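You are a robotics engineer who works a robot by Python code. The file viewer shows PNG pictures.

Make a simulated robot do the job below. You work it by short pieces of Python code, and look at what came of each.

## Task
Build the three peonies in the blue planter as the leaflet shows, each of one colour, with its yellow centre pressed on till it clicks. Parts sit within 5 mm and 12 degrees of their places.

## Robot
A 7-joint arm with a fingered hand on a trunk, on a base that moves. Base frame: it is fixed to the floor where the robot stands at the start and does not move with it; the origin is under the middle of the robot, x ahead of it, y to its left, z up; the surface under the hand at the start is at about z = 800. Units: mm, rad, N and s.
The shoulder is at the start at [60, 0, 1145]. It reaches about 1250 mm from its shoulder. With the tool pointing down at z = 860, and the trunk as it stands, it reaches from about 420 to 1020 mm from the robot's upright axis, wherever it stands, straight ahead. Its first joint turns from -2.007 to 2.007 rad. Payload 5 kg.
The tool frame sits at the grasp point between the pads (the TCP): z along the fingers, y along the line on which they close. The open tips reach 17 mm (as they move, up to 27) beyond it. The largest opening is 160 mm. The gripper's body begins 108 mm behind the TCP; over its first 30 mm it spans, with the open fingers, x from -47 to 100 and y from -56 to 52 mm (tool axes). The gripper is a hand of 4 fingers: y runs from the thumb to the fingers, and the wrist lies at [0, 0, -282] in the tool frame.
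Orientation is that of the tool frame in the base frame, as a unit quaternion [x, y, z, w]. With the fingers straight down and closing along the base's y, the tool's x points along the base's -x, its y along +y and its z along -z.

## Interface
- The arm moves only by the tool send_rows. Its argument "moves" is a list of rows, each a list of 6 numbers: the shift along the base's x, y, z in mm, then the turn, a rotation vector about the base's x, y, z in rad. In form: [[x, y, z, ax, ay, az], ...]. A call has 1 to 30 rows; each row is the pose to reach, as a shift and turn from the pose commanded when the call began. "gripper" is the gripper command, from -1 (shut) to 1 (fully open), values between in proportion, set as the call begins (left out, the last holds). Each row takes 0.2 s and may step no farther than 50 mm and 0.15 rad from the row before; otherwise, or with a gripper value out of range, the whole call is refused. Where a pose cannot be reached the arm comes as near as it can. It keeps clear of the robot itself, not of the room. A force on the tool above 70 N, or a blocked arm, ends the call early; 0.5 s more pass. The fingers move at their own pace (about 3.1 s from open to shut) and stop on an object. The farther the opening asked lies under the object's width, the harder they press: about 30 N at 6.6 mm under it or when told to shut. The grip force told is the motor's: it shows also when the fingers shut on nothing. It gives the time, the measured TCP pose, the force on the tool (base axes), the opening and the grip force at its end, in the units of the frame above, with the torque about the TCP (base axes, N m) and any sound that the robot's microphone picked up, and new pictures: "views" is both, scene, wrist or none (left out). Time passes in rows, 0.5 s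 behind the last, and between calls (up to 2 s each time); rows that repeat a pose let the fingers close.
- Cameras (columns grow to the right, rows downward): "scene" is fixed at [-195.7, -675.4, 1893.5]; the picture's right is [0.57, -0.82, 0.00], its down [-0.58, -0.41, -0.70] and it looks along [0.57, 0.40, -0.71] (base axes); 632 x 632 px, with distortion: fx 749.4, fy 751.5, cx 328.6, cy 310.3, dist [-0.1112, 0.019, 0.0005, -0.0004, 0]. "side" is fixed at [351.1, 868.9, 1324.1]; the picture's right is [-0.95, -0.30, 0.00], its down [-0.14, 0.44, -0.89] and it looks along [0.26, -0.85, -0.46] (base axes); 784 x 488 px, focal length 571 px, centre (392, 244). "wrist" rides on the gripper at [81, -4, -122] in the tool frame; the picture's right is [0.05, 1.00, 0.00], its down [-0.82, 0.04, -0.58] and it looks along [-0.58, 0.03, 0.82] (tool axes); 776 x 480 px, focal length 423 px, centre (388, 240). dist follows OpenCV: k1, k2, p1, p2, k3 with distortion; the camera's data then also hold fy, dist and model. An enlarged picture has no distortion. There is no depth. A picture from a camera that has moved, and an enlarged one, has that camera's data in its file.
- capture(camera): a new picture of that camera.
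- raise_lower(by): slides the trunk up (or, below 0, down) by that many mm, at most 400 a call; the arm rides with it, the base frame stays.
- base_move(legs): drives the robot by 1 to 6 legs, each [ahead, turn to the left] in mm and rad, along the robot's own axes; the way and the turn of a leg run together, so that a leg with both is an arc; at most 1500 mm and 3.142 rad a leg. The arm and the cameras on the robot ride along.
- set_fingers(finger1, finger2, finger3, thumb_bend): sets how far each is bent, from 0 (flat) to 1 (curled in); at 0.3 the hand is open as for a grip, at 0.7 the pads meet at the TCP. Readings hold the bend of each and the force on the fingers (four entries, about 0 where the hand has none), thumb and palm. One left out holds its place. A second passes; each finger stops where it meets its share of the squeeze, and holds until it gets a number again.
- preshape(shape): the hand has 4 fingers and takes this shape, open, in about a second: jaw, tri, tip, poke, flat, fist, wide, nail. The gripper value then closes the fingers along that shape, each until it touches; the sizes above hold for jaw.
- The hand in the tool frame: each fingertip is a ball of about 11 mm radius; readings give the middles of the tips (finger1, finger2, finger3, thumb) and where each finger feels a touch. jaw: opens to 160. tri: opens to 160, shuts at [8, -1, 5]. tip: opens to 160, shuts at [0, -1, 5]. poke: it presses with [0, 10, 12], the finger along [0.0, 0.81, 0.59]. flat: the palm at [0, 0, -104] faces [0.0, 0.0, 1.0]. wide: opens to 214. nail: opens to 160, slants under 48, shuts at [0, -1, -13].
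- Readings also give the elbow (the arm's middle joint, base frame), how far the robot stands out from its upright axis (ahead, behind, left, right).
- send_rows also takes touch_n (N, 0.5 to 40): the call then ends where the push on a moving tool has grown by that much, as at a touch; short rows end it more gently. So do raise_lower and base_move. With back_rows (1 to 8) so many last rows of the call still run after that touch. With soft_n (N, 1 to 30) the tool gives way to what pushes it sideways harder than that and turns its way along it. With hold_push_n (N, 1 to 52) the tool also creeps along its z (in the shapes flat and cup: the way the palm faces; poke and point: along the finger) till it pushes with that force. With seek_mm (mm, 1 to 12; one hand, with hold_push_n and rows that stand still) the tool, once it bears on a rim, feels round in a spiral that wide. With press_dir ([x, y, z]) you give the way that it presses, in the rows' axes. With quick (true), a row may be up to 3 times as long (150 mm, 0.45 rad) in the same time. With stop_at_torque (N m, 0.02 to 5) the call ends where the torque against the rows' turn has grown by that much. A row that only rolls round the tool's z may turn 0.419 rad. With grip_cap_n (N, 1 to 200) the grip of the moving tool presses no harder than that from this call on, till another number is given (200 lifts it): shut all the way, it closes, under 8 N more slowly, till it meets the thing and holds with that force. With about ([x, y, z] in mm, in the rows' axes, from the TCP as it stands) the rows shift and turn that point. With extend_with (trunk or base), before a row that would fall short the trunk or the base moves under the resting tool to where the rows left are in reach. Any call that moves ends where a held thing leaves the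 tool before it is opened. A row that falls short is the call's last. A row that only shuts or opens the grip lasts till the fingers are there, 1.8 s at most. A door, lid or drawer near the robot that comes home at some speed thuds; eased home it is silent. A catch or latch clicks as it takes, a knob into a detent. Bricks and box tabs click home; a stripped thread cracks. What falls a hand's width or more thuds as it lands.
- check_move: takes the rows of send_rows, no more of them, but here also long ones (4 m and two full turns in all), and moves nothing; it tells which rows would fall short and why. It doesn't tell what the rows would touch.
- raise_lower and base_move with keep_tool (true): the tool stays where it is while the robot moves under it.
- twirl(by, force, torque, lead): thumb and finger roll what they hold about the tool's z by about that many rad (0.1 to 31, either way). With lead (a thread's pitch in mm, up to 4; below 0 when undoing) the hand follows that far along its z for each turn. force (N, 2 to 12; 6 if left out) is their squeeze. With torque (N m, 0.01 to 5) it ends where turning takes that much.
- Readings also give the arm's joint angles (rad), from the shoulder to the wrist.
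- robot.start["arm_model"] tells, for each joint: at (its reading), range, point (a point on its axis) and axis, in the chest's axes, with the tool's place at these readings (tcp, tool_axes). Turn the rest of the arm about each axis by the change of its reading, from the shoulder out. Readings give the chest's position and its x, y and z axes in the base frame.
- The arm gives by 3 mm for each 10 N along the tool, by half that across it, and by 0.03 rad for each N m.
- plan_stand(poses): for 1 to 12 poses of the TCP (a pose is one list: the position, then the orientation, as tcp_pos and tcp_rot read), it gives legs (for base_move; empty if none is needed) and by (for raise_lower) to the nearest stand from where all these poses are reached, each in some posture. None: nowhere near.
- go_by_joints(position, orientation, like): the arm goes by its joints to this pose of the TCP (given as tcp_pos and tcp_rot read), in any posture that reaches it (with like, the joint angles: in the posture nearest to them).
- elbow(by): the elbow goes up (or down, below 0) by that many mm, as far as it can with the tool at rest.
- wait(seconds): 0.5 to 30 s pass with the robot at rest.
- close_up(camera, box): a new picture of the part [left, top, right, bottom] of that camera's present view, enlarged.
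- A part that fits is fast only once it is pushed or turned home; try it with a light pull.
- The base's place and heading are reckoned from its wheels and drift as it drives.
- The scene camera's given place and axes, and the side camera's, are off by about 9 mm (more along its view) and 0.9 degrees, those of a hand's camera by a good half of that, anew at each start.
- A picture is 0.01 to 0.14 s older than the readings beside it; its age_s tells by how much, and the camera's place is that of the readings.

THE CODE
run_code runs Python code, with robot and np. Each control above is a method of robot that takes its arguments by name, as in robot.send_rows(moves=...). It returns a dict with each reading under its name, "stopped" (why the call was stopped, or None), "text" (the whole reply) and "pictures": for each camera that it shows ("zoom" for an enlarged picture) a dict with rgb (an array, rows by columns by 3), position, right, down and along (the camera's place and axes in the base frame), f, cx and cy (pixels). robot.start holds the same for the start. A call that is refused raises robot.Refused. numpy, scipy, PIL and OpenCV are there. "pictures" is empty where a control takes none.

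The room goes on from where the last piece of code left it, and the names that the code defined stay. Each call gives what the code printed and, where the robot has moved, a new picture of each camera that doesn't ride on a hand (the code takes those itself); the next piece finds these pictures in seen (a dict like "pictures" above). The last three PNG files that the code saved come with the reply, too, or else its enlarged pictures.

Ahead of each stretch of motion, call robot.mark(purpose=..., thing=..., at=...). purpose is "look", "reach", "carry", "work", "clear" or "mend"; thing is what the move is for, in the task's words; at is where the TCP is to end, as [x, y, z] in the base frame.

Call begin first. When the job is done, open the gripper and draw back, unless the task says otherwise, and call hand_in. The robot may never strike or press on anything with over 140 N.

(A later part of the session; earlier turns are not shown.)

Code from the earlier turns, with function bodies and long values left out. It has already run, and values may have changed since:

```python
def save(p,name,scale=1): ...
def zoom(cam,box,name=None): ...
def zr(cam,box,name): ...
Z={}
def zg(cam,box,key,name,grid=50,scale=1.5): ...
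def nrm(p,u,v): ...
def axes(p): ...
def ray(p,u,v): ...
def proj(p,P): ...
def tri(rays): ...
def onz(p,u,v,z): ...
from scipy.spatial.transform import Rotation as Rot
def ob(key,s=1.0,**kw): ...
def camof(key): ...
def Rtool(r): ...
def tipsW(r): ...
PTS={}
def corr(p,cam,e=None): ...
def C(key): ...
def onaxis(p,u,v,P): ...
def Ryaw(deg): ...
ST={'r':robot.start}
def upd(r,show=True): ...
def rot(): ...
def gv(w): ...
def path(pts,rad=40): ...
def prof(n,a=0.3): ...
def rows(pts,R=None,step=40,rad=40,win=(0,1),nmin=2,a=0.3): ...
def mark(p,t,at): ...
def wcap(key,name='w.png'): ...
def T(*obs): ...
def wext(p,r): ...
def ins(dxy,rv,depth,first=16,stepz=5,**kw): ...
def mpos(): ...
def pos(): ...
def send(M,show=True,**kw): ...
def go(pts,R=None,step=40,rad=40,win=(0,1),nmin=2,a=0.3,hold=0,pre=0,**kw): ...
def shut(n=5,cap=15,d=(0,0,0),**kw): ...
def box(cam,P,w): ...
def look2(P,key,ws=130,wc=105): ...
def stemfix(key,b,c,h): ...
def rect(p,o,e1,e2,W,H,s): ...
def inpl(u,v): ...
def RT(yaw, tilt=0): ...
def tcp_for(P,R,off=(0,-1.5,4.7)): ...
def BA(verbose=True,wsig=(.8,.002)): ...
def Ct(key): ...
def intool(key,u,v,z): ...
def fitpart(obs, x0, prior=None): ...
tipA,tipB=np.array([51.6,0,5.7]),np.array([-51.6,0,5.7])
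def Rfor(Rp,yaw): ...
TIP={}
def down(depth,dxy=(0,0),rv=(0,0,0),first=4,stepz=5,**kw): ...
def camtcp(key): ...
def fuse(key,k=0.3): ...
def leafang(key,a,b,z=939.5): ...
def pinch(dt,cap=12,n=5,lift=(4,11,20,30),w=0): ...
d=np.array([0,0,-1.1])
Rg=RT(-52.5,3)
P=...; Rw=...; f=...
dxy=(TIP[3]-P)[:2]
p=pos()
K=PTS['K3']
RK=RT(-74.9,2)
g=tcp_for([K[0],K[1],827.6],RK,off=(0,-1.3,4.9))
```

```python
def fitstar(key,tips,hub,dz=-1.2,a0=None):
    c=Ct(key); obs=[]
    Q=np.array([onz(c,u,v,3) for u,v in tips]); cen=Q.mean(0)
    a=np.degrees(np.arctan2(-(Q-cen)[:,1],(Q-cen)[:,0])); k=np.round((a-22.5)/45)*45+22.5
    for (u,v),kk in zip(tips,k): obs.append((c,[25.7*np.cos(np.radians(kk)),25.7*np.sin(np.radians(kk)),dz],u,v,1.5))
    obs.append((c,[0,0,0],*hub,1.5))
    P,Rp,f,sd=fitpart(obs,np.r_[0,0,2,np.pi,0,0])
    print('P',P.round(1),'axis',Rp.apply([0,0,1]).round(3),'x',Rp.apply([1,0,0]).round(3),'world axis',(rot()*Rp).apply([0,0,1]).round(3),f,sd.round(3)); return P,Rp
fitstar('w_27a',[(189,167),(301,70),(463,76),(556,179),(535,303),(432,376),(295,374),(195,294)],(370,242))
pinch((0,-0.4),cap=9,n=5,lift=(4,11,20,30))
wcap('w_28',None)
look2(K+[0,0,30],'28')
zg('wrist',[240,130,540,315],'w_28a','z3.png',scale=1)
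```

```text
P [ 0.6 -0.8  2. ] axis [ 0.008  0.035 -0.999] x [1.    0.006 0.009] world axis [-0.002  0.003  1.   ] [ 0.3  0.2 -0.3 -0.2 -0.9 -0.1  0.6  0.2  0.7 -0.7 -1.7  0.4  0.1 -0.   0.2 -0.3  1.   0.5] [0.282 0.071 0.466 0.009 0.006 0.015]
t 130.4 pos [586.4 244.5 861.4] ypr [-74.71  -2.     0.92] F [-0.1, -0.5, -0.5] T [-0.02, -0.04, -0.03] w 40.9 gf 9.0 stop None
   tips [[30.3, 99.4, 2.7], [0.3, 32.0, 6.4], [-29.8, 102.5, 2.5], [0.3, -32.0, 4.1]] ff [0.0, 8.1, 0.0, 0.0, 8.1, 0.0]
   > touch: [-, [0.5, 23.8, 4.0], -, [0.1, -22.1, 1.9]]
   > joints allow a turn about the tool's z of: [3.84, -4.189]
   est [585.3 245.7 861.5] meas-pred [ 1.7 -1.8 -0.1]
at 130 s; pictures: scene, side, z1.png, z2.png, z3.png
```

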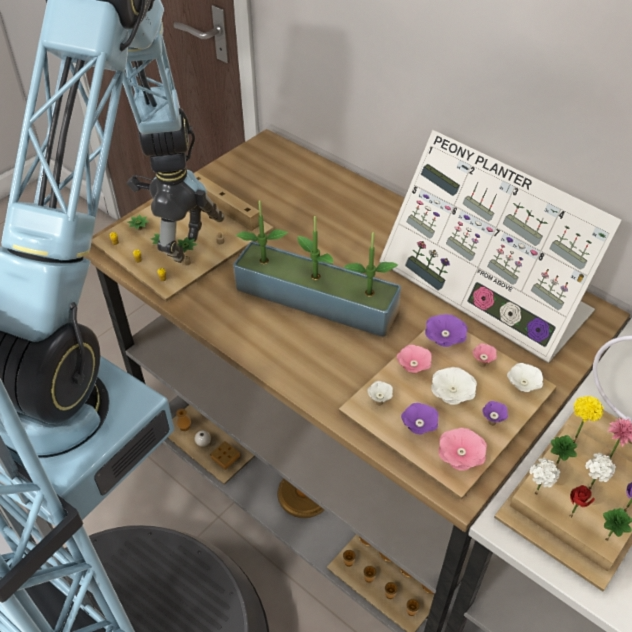

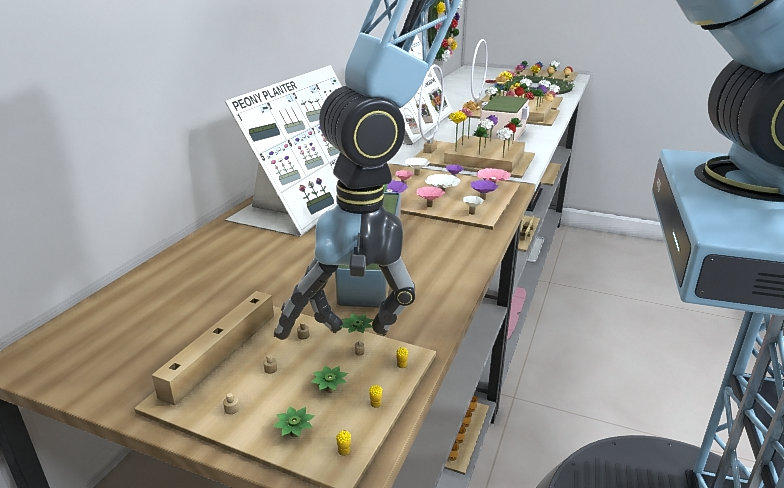

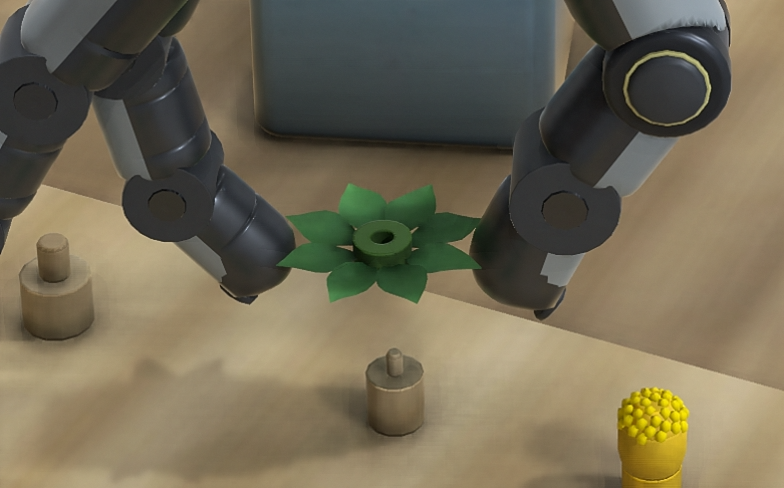

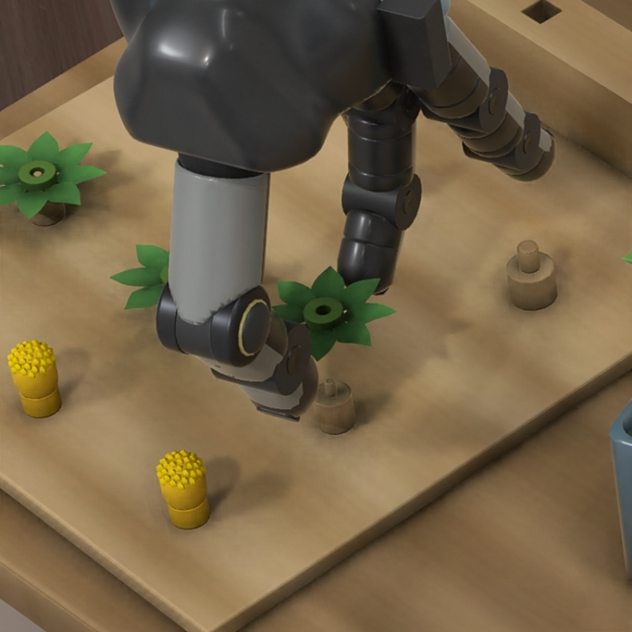

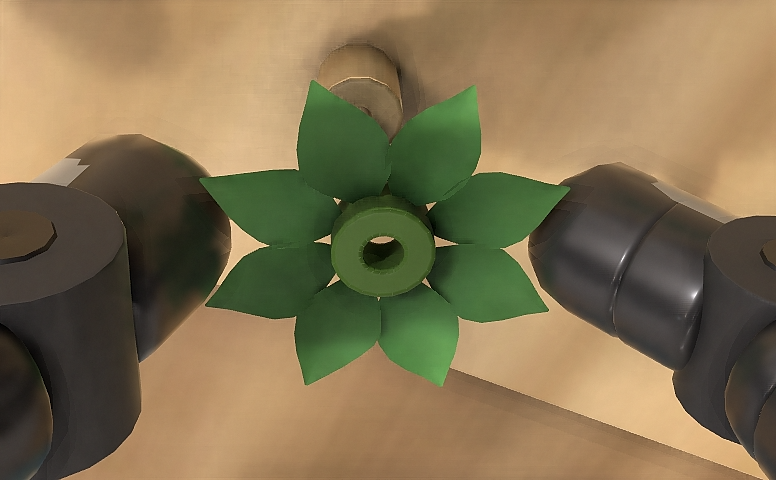

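```python
P,Rp=fitstar('w_28a',[(199,178),(313,79),(476,84),(571,187),(549,311),(443,386),(306,385),(205,305)],(382.5,252))
def tips3():
    zg('side',box('side',[661,-38,1005],130),'si_t','z1.png',scale=1)
def findtip(key,P,win=25):
    p=Z[key]; uv=proj(C(key),P); im=p['rgb'].astype(float)
    return uv
Rg=Rfor(Rp,168.1-0.0) if False else None
Rg=RT(-100.6,2); print((Rg*Rp).apply([0,0,1]))
g=np.array([TIP[3][0],TIP[3][1],TIP[3][2]+8+6])-Rg.apply(P); print(g)
p=pos(); mark('carry','sepal',[g[0],g[1],993])
go([[p[0],p[1],g[2]+24],[g[0],g[1],g[2]+24],g],R=Rg,step=36,rad=70,win=(0.1,0.9))
wcap('w_29',None)
look2(TIP[3]+[0,0,5],'29')
zg('wrist',[240,130,540,315],'w_29a','z3.png',scale=1)
```

```text
P [ 0.6  0.8 -0.3] axis [ 0.007  0.044 -0.999] x [1.    0.003 0.007] world axis [0.006 0.002 1.   ] [ 0.3  0.  -0.4 -0.1 -0.3 -0.1  0.2  0.1  0.4 -0.3 -0.9  0.2 -0.  -0.1  0.1 -0.   0.8  0.4] [0.279 0.071 0.452 0.009 0.006 0.014]
[0.01028909 0.00512287 0.99993394]
[ 683.40903756 -150.52916162 1036.00475401]
t 135.2 pos [ 681.8 -142.4 1052.7] ypr [-100.81   -1.88   -0.83] F [-0.2, -0.4, 0.2] T [-0.03, -0.01, -0.02] w 19.5 gf 0.0 stop stopped in row 22: the held thing left the tool; the commanded pose is now the measured one
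   tips [[30.3, 123.2, -13.5], [-0.3, 20.4, 5.6], [-29.7, 122.6, -13.0], [0.3, -22.7, 4.2]] ff [0.1, 0.1, 0.1, 0.1, 0.1, 0.1]
   > joints allow a turn about the tool's z of: [3.84, -3.84]
   > heard: thud
   > stopped in row 22: the held thing left the tool; the commanded pose is now the measured one
   est [ 682.4 -142.4 1052.7] meas-pred [-1.6  8.1 16.7]
at 136 s; pictures: scene, side, z1.png, z2.png, z3.png
```

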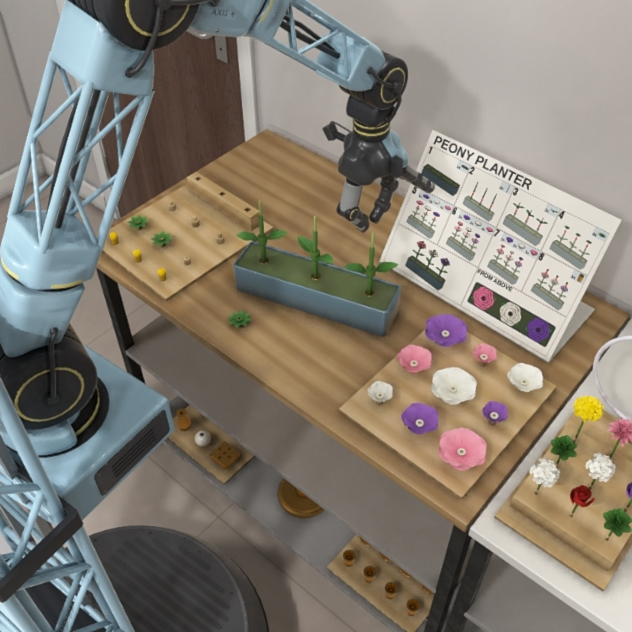

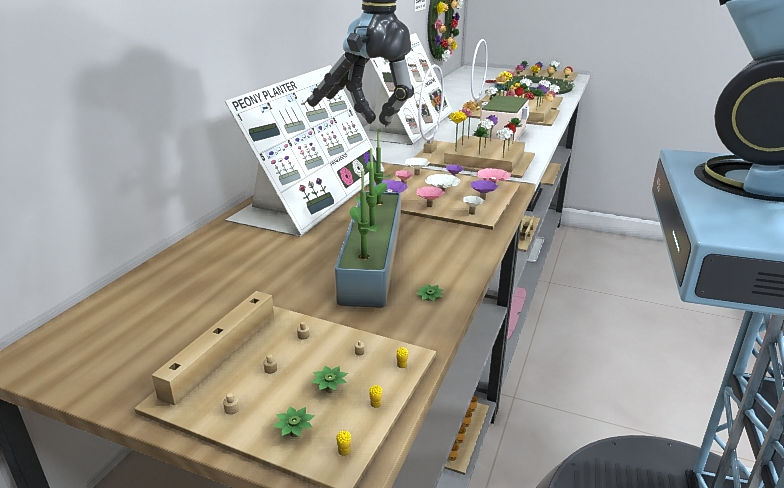

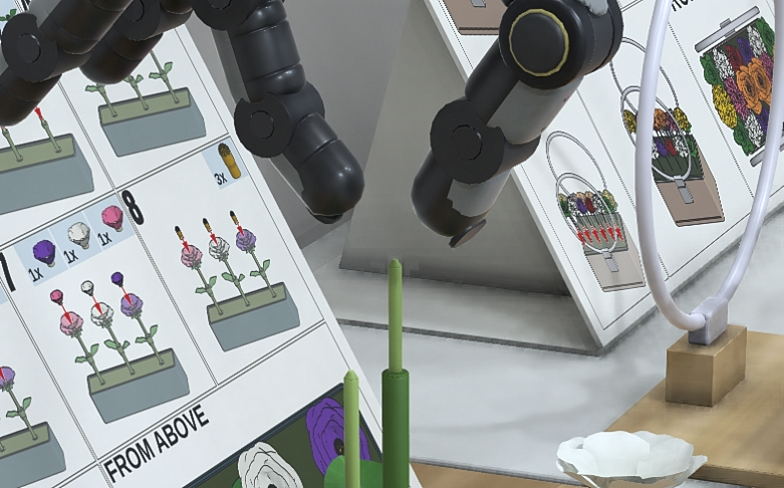

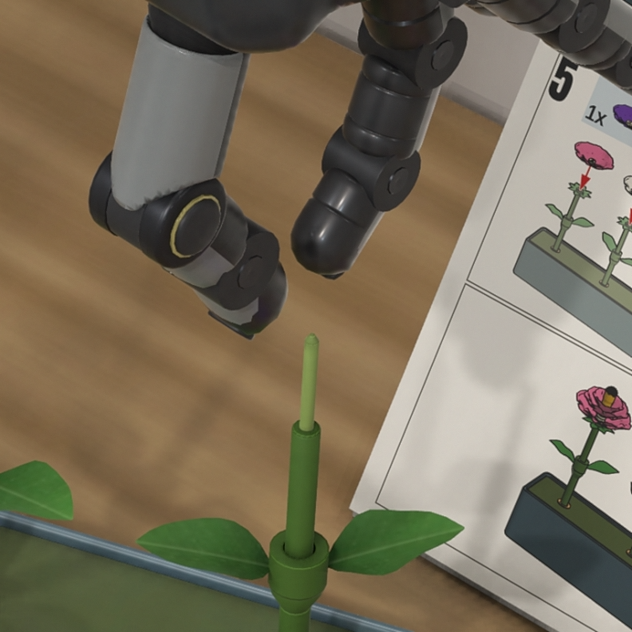

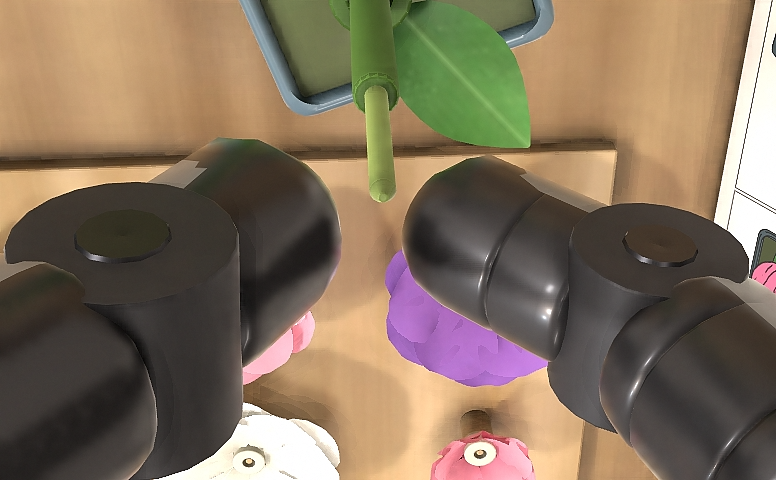

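```python
look2([530,45,803],'30',ws=130)
zg('scene',[235,190,405,320],'sc_30b','z3.png',scale=1.5)
```

```text
at 136 s; pictures: z1.png, z2.png, z3.png
```

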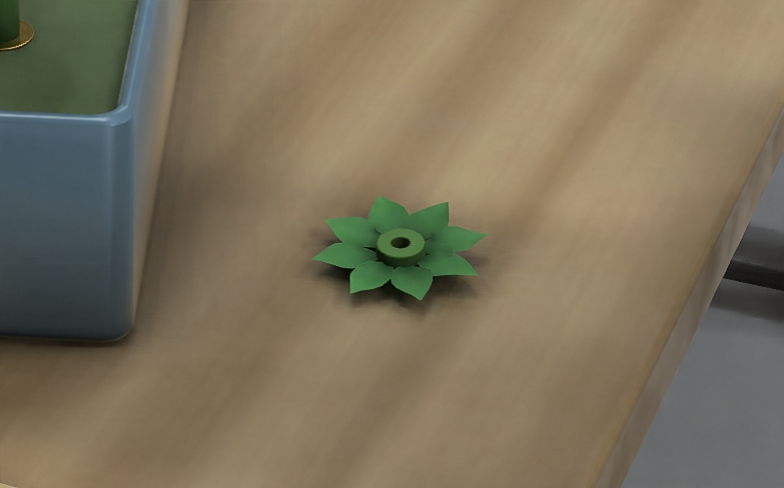

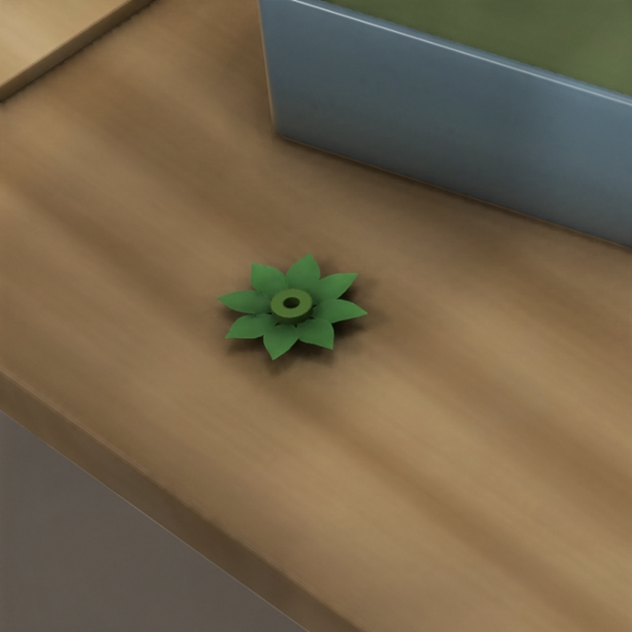

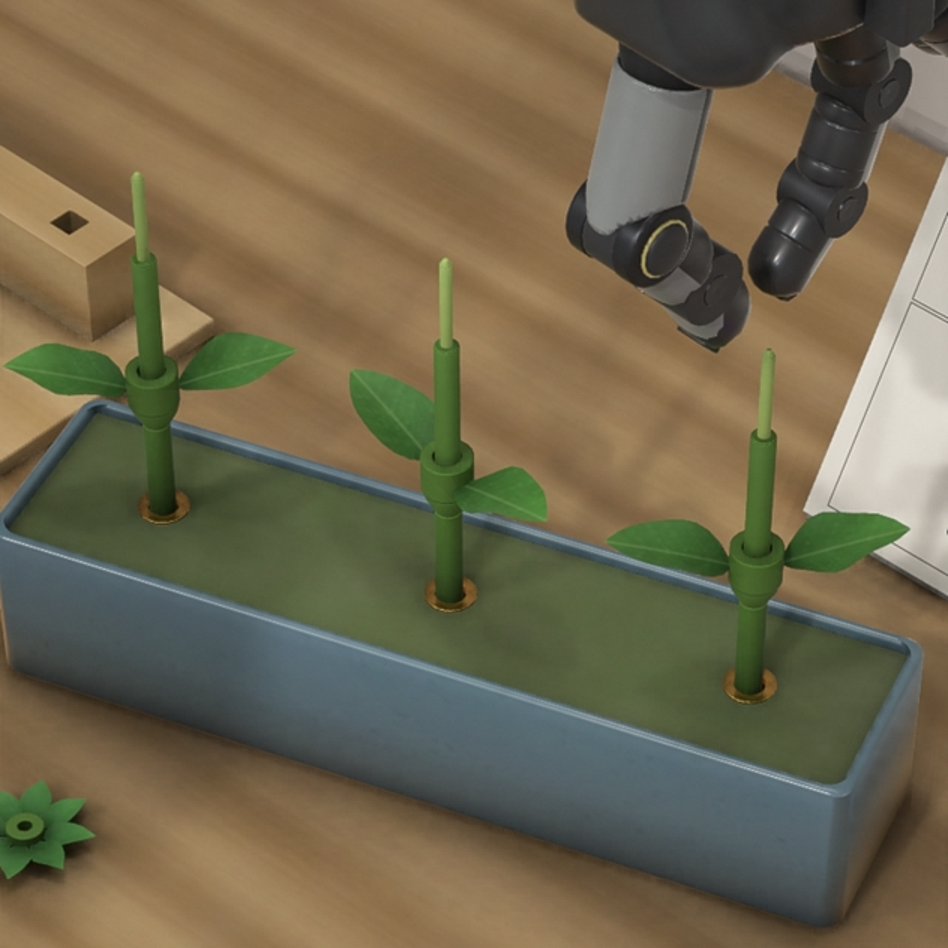

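```python
for a,b in [((5,366),(294,351)),((351,370),(546,520)),((607,541),(910,527))]:
    print(leafang('sc_30b',np.array(a)/1.5,np.array(b)/1.5))
KF=T(('si_30',401,242),('sc_30',291.5,302)); print(KF); KF=KF[0]
for s,c in [((312,259),(253,262)),((350,293),(218,298)),((421,300),(224,337)),((478,274),(274,359)),((487,235),(333,349)),((448,202),(368,312)),((380,196),(358,273)),((325,220),(311,253))]:
    Q,e=T(('si_30',*s),('sc_30',*c)); print(Q,e,np.degrees(np.arctan2(*(Q-KF)[1::-1])).round(1),np.linalg.norm((Q-KF)[:2]).round(1))
print(ST['r']['text'])
```

```text
(np.float64(-49.9), np.float64(101.9), array([636.7,  74.5, 939.5]))
(np.float64(-103.4), np.float64(103.2), array([661.1, -37.3, 939.5]))
(np.float64(-50.7), np.float64(103.1), array([ 685.2, -150.2,  939.5]))
(array([525.5,  52.8, 808.5]), array([0.08, 0.08]))
[539.9  76.2 809.2] [6.82 6.82] 58.4 27.5
[526.7  80.1 802. ] [8.09 8.09] 87.5 27.3
[512.1  68.5 798.2] [4.19 4.19] 130.5 20.6
[505.8  46.7 799.3] [2.26 2.26] -162.8 20.6
[511.2  29.3 804.6] [7.22 7.22] -121.3 27.5
[524.6  25.5 811.9] [8.2 8.2] -91.9 27.3
[538.8  37.7 815.6] [4.15 4.15] -48.6 20.1
[544.9  58.5 814.2] [1.81 1.81] 16.4 20.2
clock: 135.2
tcp_pos: [681.8, -142.4, 1052.7]
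tcp_rot: [0.77, 0.637, 0.008, 0.016]
contact_force: [-0.2, -0.4, 0.2]
wrist_torque: [-0.03, -0.01, -0.02]
gripper_width: 19.5
gripper_force: 0.0
shape: tip
bend: [0.02, 0.65, 0.02, 0.65]
finger forces: [0.1, 0.1, 0.1, 0.1, 0.1, 0.1]
fingertips: [[30.3, 123.2, -13.5], [-0.3, 20.4, 5.6], [-29.7, 122.6, -13.0], [0.3, -22.7, 4.2]]
joint angles: [0.353, 0.382, 0.152, 1.869, -0.077, 0.85, 0.023]
elbow: [274.8, -73.7, 1595.9]
joints allow a turn about the tool's z of: [3.84, -3.84]
trunk travel left (down, up): [-502.0, 488.0]
robot x, y, heading: [-1.9, 3.4, 0.002]
stands out: [825.0, 309.0, 350.0, 349.0]
chest position: [16.1, 0.2, 1149.9]
chest axes: [[0.9999, 0.0001, -0.0139], [-0.0001, 1.0, -0.0003], [0.0139, 0.0003, 0.9999]]
heard: thud
stopped in row 22: the held thing left the tool; the commanded pose is now the measured one
at 136 s; pictures: none, as the robot has not moved
```

```python
an=[]
for s in [(312,259),(350,293),(421,300),(478,274),(487,235),(448,202),(380,196),(325,220)]:
    Q=onz(C('si_30'),*s,807.3); an.append(np.degrees(np.arctan2(*(Q-KF)[1::-1]))%45)
print(np.round(an,1)); a0=np.mean(an)
notch=a0+22.5+45*np.round((102-a0-22.5)/45); print(notch)
RF=RT(notch-90,0)
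mark('mend','sepal',[KF[0],KF[1],805])
upd(robot.preshape(shape='nail'))
g=np.array([KF[0],KF[1],0])+RF.apply([0,1,0])
go([[g[0]+30,g[1]-70,1062],[g[0],g[1],1050],[g[0],g[1],835]],R=RF,w=47,step=36,rad=40,win=(0,0.55),a=0.2)
wcap('w_31',None); fuse('w_31')
look2(KF+[0,0,20],'31',ws=150)
zg('wrist',[220,110,560,320],'w_31a','z3.png',scale=1)
print(proj(C('w_31a'),KF))
```

```text
[33.  29.8 24.8 26.3 29.6 29.  26.  28.9]
95.92683279196154
t 136.7 pos [ 682.2 -142.5 1052.6] ypr [-100.72   -1.66   -0.56] F [0.3, 0.4, 0.7] T [0.0, -0.01, -0.01] w 160.1 gf 0.1 stop None
   tips [[29.7, 123.6, -13.5], [0.6, 84.7, 8.8], [-30.2, 124.5, -15.2], [-0.9, -88.3, 6.3]] ff [0.1, 0.1, 0.0, 0.1, 0.0, 0.1]
t 143.3 pos [524.7  54.1 835.8] ypr [ 5.84  0.23 -0.01] F [0.1, -0.1, 0.5] T [0.02, -0.03, -0.01] w 48.5 gf 0.1 stop None
   tips [[28.8, 122.2, -12.2], [-0.1, 34.0, -12.0], [-29.8, 123.1, -13.8], [0.5, -35.5, -13.6]] ff [0.1, 0.0, 0.0, 0.1, 0.1, 0.0]
   > joints allow a turn about the tool's z of: [5.76, -2.618]
   est [525.   54.  835.5] meas-pred [-0.7  0.3  0.8]
   fused [525.5  54.2 836. ] cam [526.9  54.6 837.1]
[371.62259097 174.0233028 ]
at 143 s; pictures: scene, side, z1.png, z2.png, z3.png
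```

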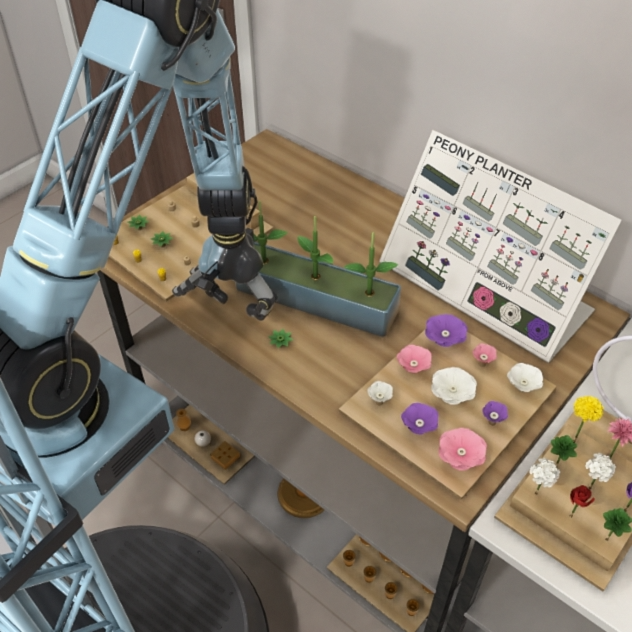

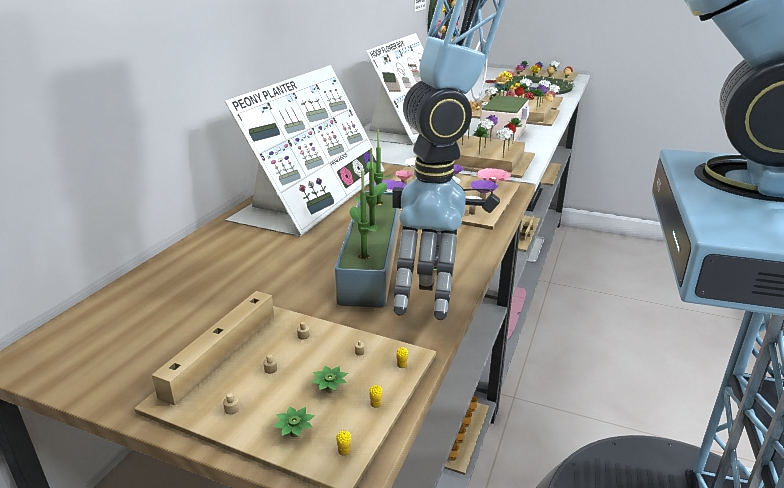

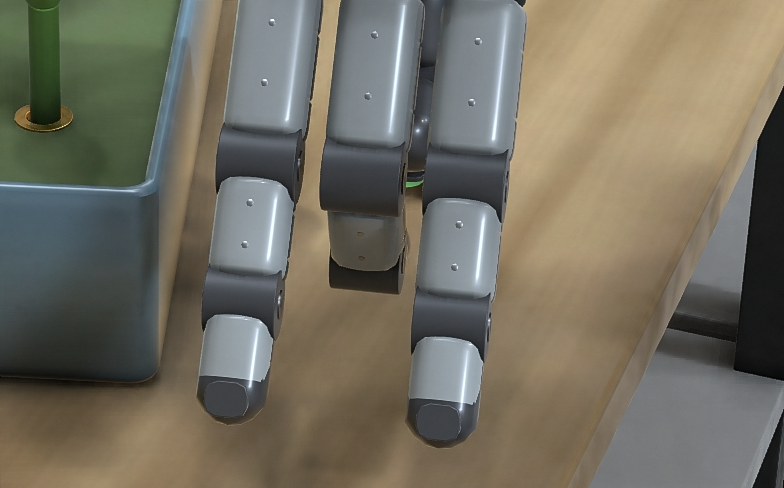

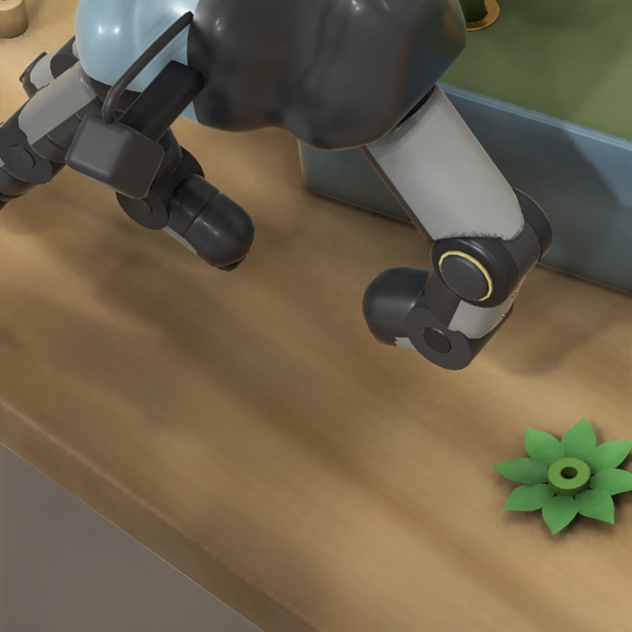

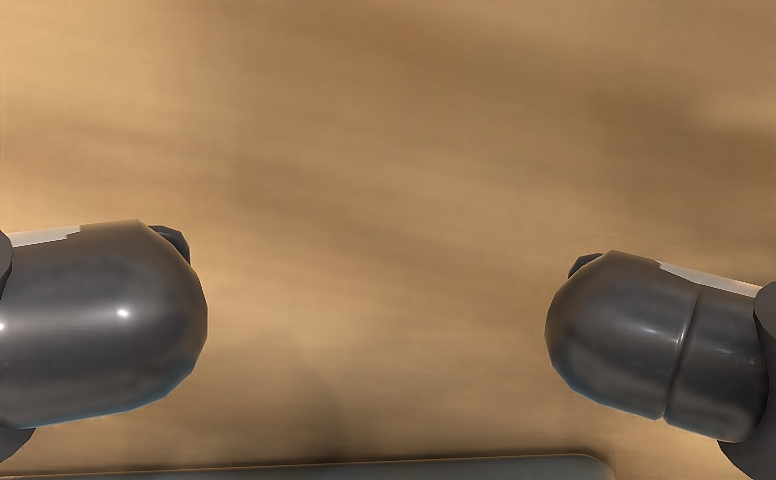

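```python
K1_=onz(C('sc_31'),569,473,808.5); print(K1_)
upd(robot.wait(seconds=0.5))
zg('scene',box('scene',K1_,105),'sc_32','z1.png',scale=1)
wcap('w_32')
print(proj(C('sc_32'),K1_),proj(C('w_32'),K1_))
```

```text
[532.02395892 -46.14797321 808.5       ]
t 143.8 pos [524.6  54.  835.9] ypr [ 5.84  0.23 -0.01] F [0.7, 0.1, 0.0] T [-0.02, -0.01, -0.01] w 48.5 gf 0.1 stop None
   tips [[28.8, 122.2, -12.2], [-0.1, 34.0, -12.0], [-29.8, 123.1, -13.8], [0.5, -35.5, -13.6]] ff [0.0, 0.0, 0.0, 0.1, 0.0, 0.0]
   > mean force: [-0.4, 0.3, 0.0]
[316.49324951 317.10242108] [124.67754337 166.03077628]
at 144 s; pictures: scene, side, z1.png, w.png
```

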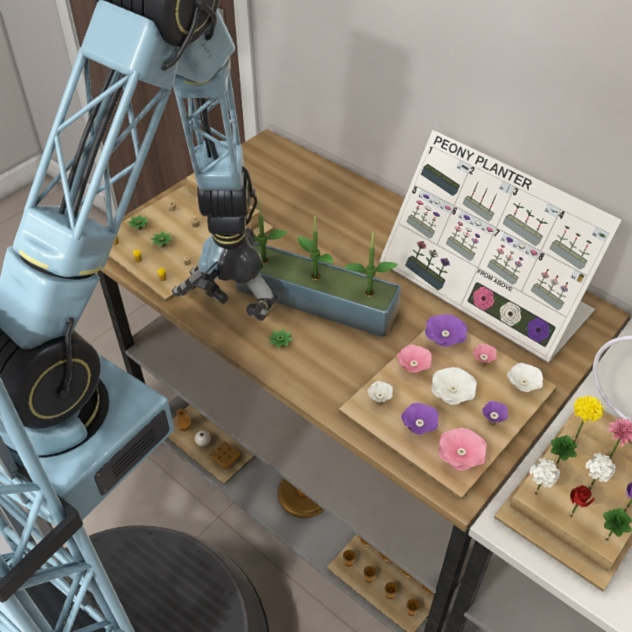

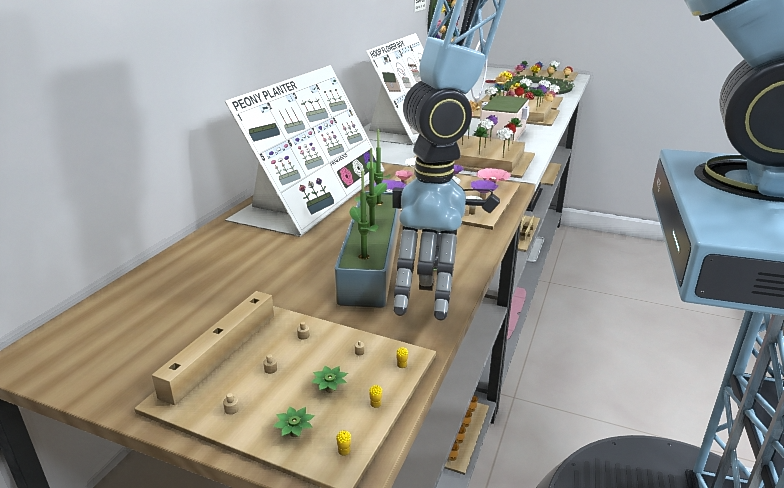

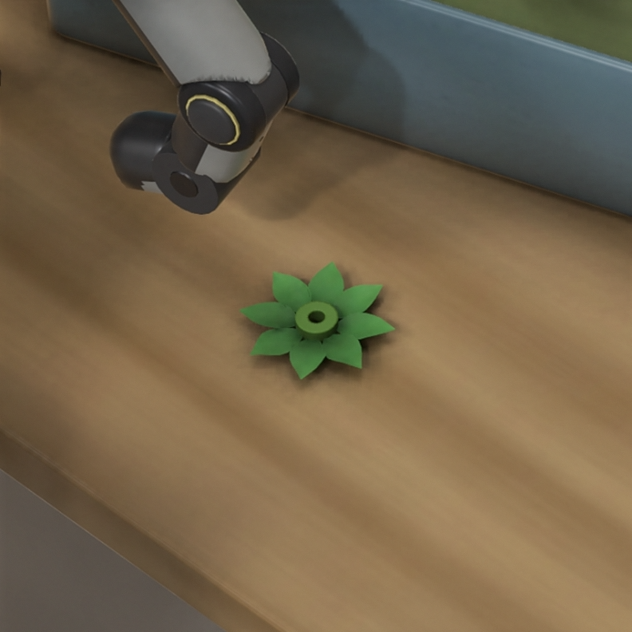

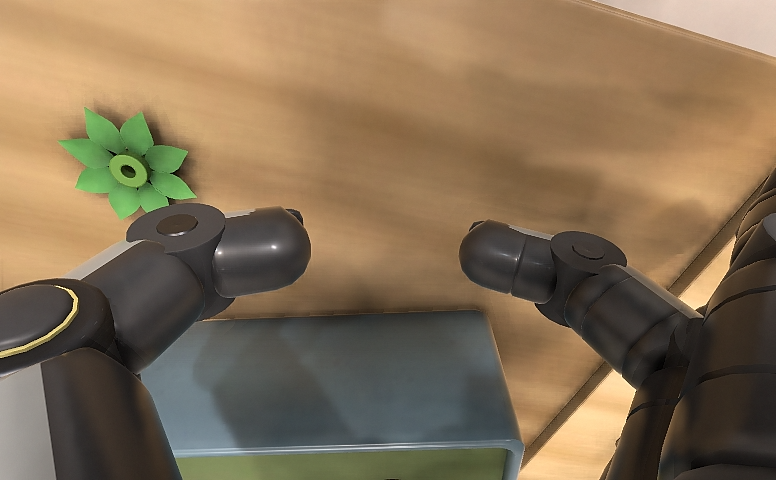

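```python
zg('wrist',[45,95,245,230],'w_32a','z1.png',scale=1)
print(T(('sc_32',316.5,317),('w_32',128,171)))
KF=onz(C('sc_32'),316.5,317,808.5); an=[]
for s in [(241,311),(274,272),(333,262),(383,284),(395,328),(361,368),(302,379),(250,354)]:
    Q=onz(C('sc_32'),*s,807.3); an.append(np.degrees(np.arctan2(*(Q-KF)[1::-1]))%45)
print(KF,np.round(an,1)); a0=np.mean(an)
notch=a0+22.5+45*np.round((102-a0-22.5)/45); print(notch)
RF=RT(notch-90,0)
g=np.array([KF[0],KF[1],0])+RF.apply([0,1,0])
mark('mend','sepal',[g[0],g[1],803])
go([[g[0],g[1],836],[g[0],g[1],815]],R=RF,step=30,rad=20)
wcap('w_33'); fuse('w_33')
zg('wrist',[220,110,560,320],'w_33a','z3.png',scale=1)
print(proj(C('w_33a'),KF))
```

```text
(array([533.6, -45.5, 807.7]), array([0.79, 0.79]))
[532.06033912 -46.12262152 808.5       ] [27.  25.9 25.6 26.7 27.2 26.3 27.2 25.9]
93.96055092157563
t 145.5 pos [532.8 -45.4 813.9] ypr [ 4.01 -0.11  0.  ] F [1.0, 0.1, -0.1] T [0.03, 0.02, 0.01] w 48.5 gf 0.1 stop None
   tips [[28.8, 122.2, -12.2], [-0.1, 34.0, -12.0], [-29.8, 123.1, -13.8], [0.5, -35.5, -13.6]] ff [0.0, 0.0, 0.0, 0.1, 0.0, 0.0]
   > joints allow a turn about the tool's z of: [5.934, -2.443]
   est [532.3 -45.2 814.6] meas-pred [ 0.8 -0.3 -1.1]
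   fused [532.5 -45.2 814.3] cam [533.1 -45.3 813.7]
[376.58927168 245.15903681]
at 145 s; pictures: scene, side, z1.png, w.png, z3.png
```

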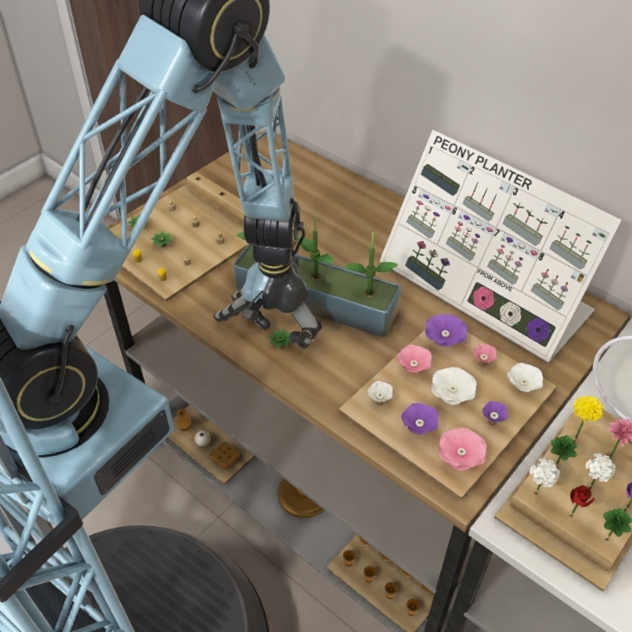

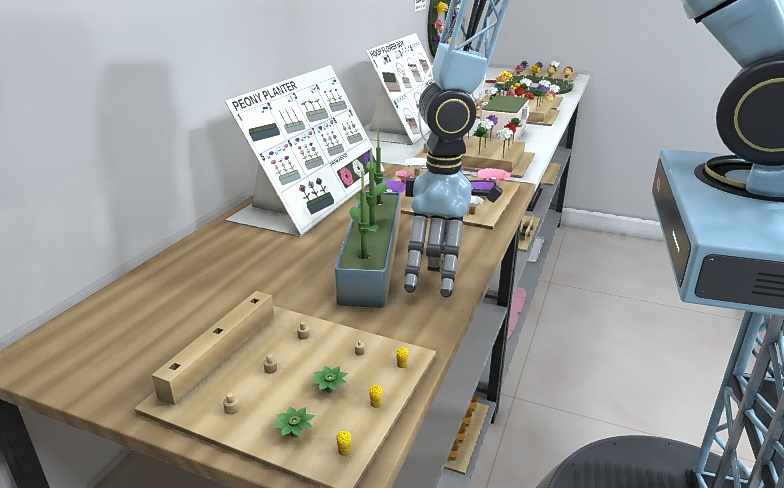

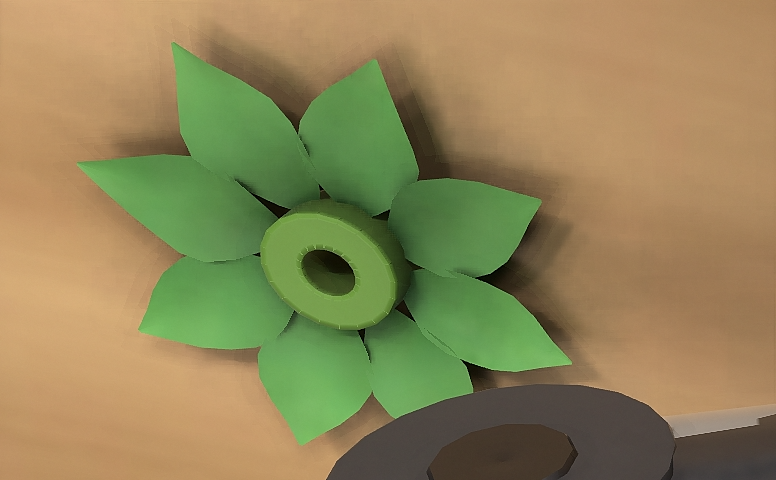

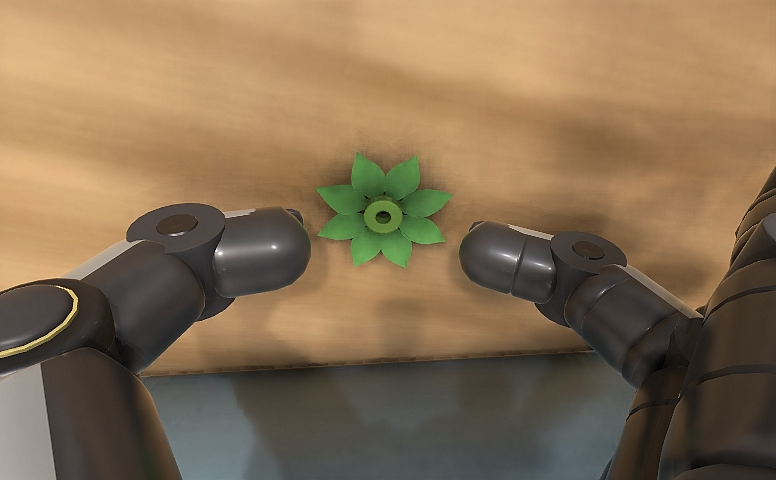

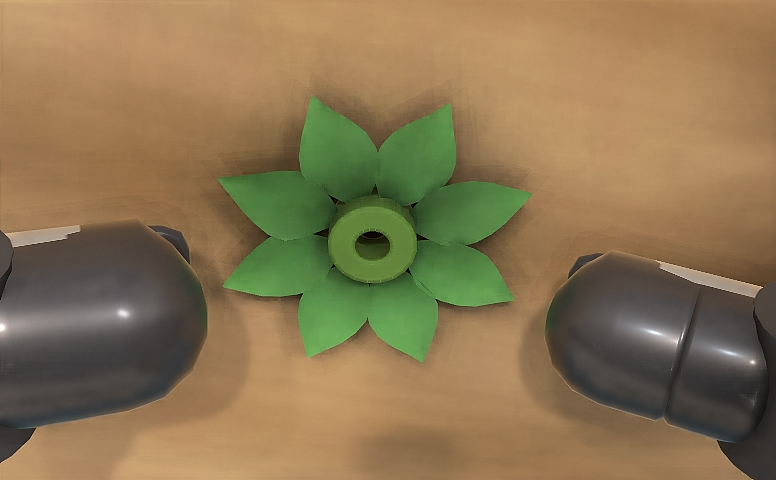

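```python
P,Rp=fitstar('w_33a',[(218,179),(313,96),(451,103),(532,193),(515,300),(423,362),(308,358),(222,288)],(372,245))
d=rot().apply([P[0],P[1]+0.9,0])
down(20,dxy=d[:2],first=4,stepz=3,touch_n=3)
wcap('w_34')
zg('scene',box('scene',KF,105),'sc_34','z1.png',scale=1)
zg('wrist',[220,110,560,320],'w_34a','z3.png',scale=1)
```

```text
P [-0.  -0.9  6.9] axis [ 0.004  0.011 -1.   ] x [1.    0.007 0.005] world axis [-0.007  0.011  1.   ] [-0.1 -0.1 -0.2  0.1 -0.3 -0.   0.3  0.1 -0.2 -0.6 -0.1  0.3 -0.3  0.2  0.3 -0.4  0.6  0.5] [0.332 0.083 0.566 0.011 0.007 0.018]
t 147.3 pos [531.6 -44.3 798.8] ypr [ 4.01 -0.11  0.  ] F [0.4, 0.2, 0.8] T [0.04, 0.04, -0.04] w 48.1 gf 0.0 stop stopped in row 7: the force on the tool changed by as much as was asked; the commanded pose now lies on the row's line, as far along as the tool got
   tips [[28.8, 122.2, -12.2], [-0.1, 34.0, -12.0], [-29.8, 123.1, -13.8], [0.5, -35.5, -13.6]] ff [0.0, 1.4, 0.0, 0.0, 0.0, 0.0]
   > touch: [-, [3.3, 27.6, -1.1], -, -]
   > joints allow a turn about the tool's z of: [5.934, -2.443]
   > stopped in row 7: the force on the tool changed by as much as was asked; the commanded pose now lies on the row's line, as far along as the tool got
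   est [532.2 -44.9 798.8] meas-pred [-0.9  0.9  4.5]
went [ -0.3   0.3 -15.5]
at 147 s; pictures: scene, side, w.png, z1.png, z3.png
```

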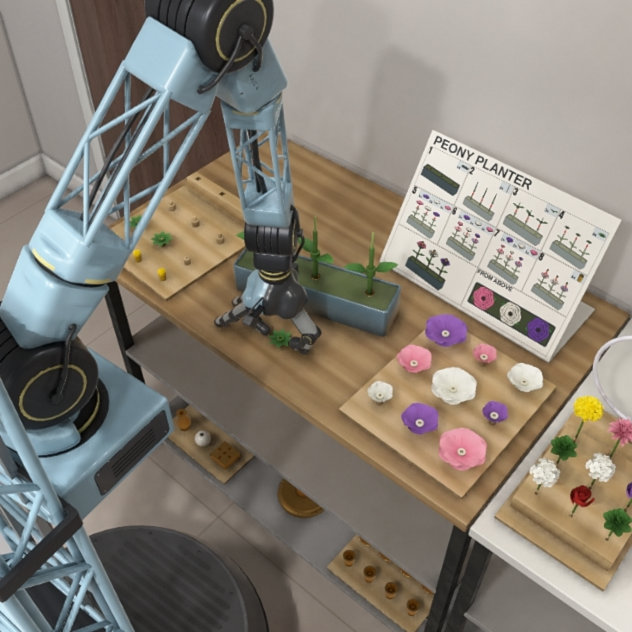

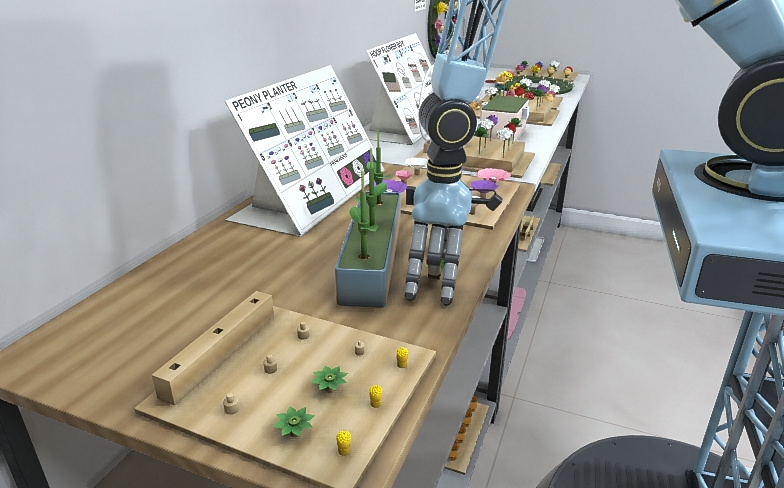

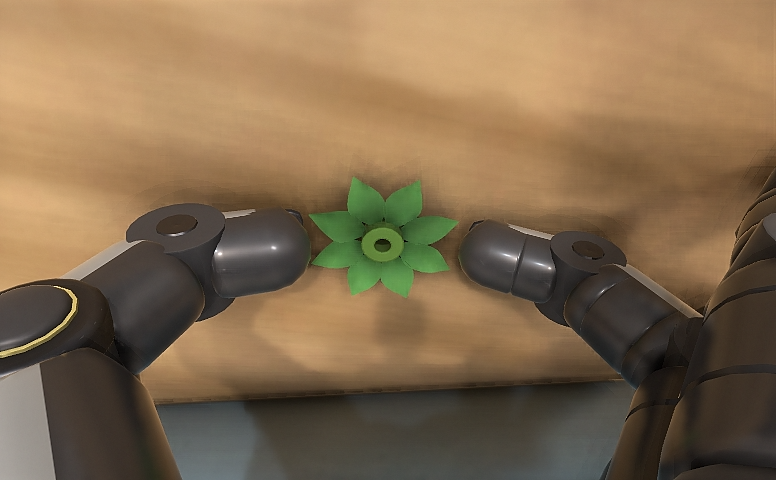

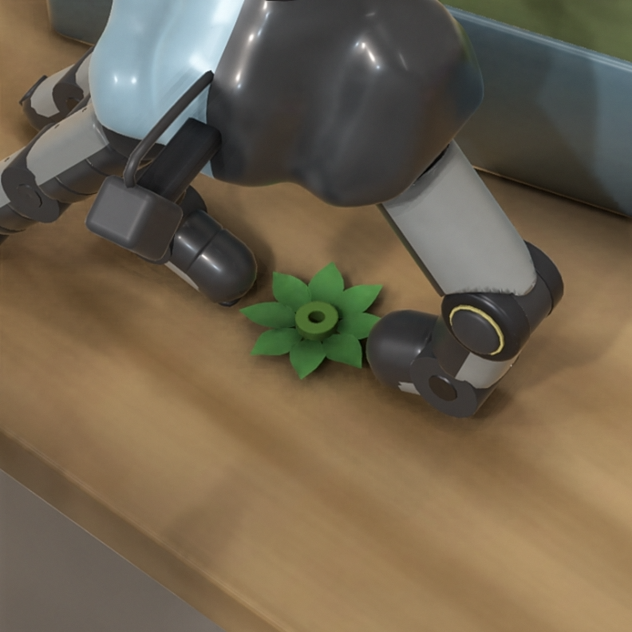

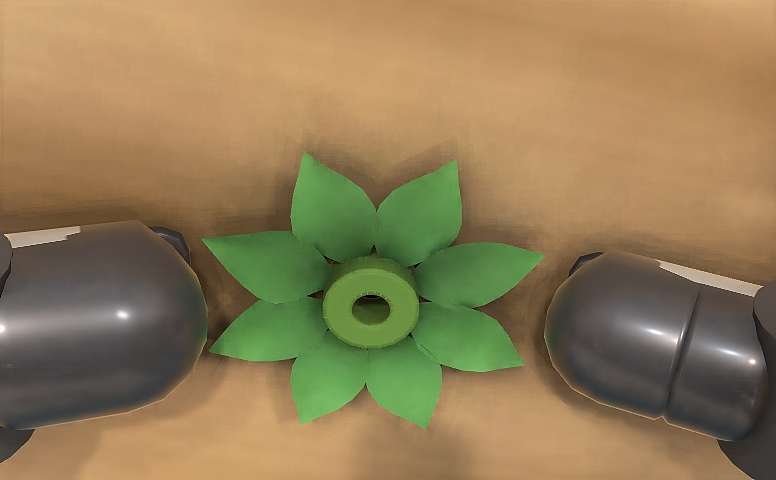

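```python
send([[0,0,0]]*2,w=0,grip_cap_n=5,hold_push_n=3)
send([[0,0,8],[0,0,16],[0,0,24]])
wcap('w_35')
zg('scene',box('scene',KF+[0,0,25],105),'sc_35','z1.png',scale=1)
zg('wrist',[220,110,560,320],'w_35a','z3.png',scale=1)
```

```text
t 148.8 pos [531.3 -44.5 799.9] ypr [ 4.02 -0.43  0.82] F [-0.3, 4.4, 9.7] T [0.82, 0.06, 0.04] w 36.4 gf 5.2 stop None
   tips [[30.2, 113.8, -6.0], [-0.5, 27.8, -12.5], [-29.8, 113.9, -4.8], [0.0, -31.2, -14.2]] ff [3.0, 3.4, 4.6, 0.0, 6.1, 0.1]
   > mean force: [0.02, 1.91, 6.96]
   > touch: [[30.2, 112.6, 2.4], [-0.6, 20.3, -8.3], [-30.2, 113.7, 2.5], [0.2, -23.9, -4.2]]
   > joints allow a turn about the tool's z of: [5.934, -2.443]
   est [531.9 -44.8 799.9] meas-pred [-0.9  0.4  1.1]
t 150.6 pos [532.6 -44.6 822.6] ypr [ 4.01 -0.23 -0.11] F [0.5, 0.2, -0.7] T [-0.01, -0.01, -0.01] w 35.1 gf 4.9 stop None
   tips [[30.4, 100.2, 1.6], [-0.5, 27.8, -12.5], [-30.3, 104.7, -0.1], [0.0, -30.3, -13.3]] ff [0.0, 6.3, 0.0, 0.1, 5.7, 0.0]
   > touch: [-, [-0.8, 21.7, -3.4], -, [1.0, -22.1, -2.4]]
   > joints allow a turn about the tool's z of: [5.934, -2.443]
   est [532.1 -44.7 823.4] meas-pred [ 0.7  0.2 -1.3]
at 151 s; pictures: scene, side, w.png, z1.png, z3.png
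```

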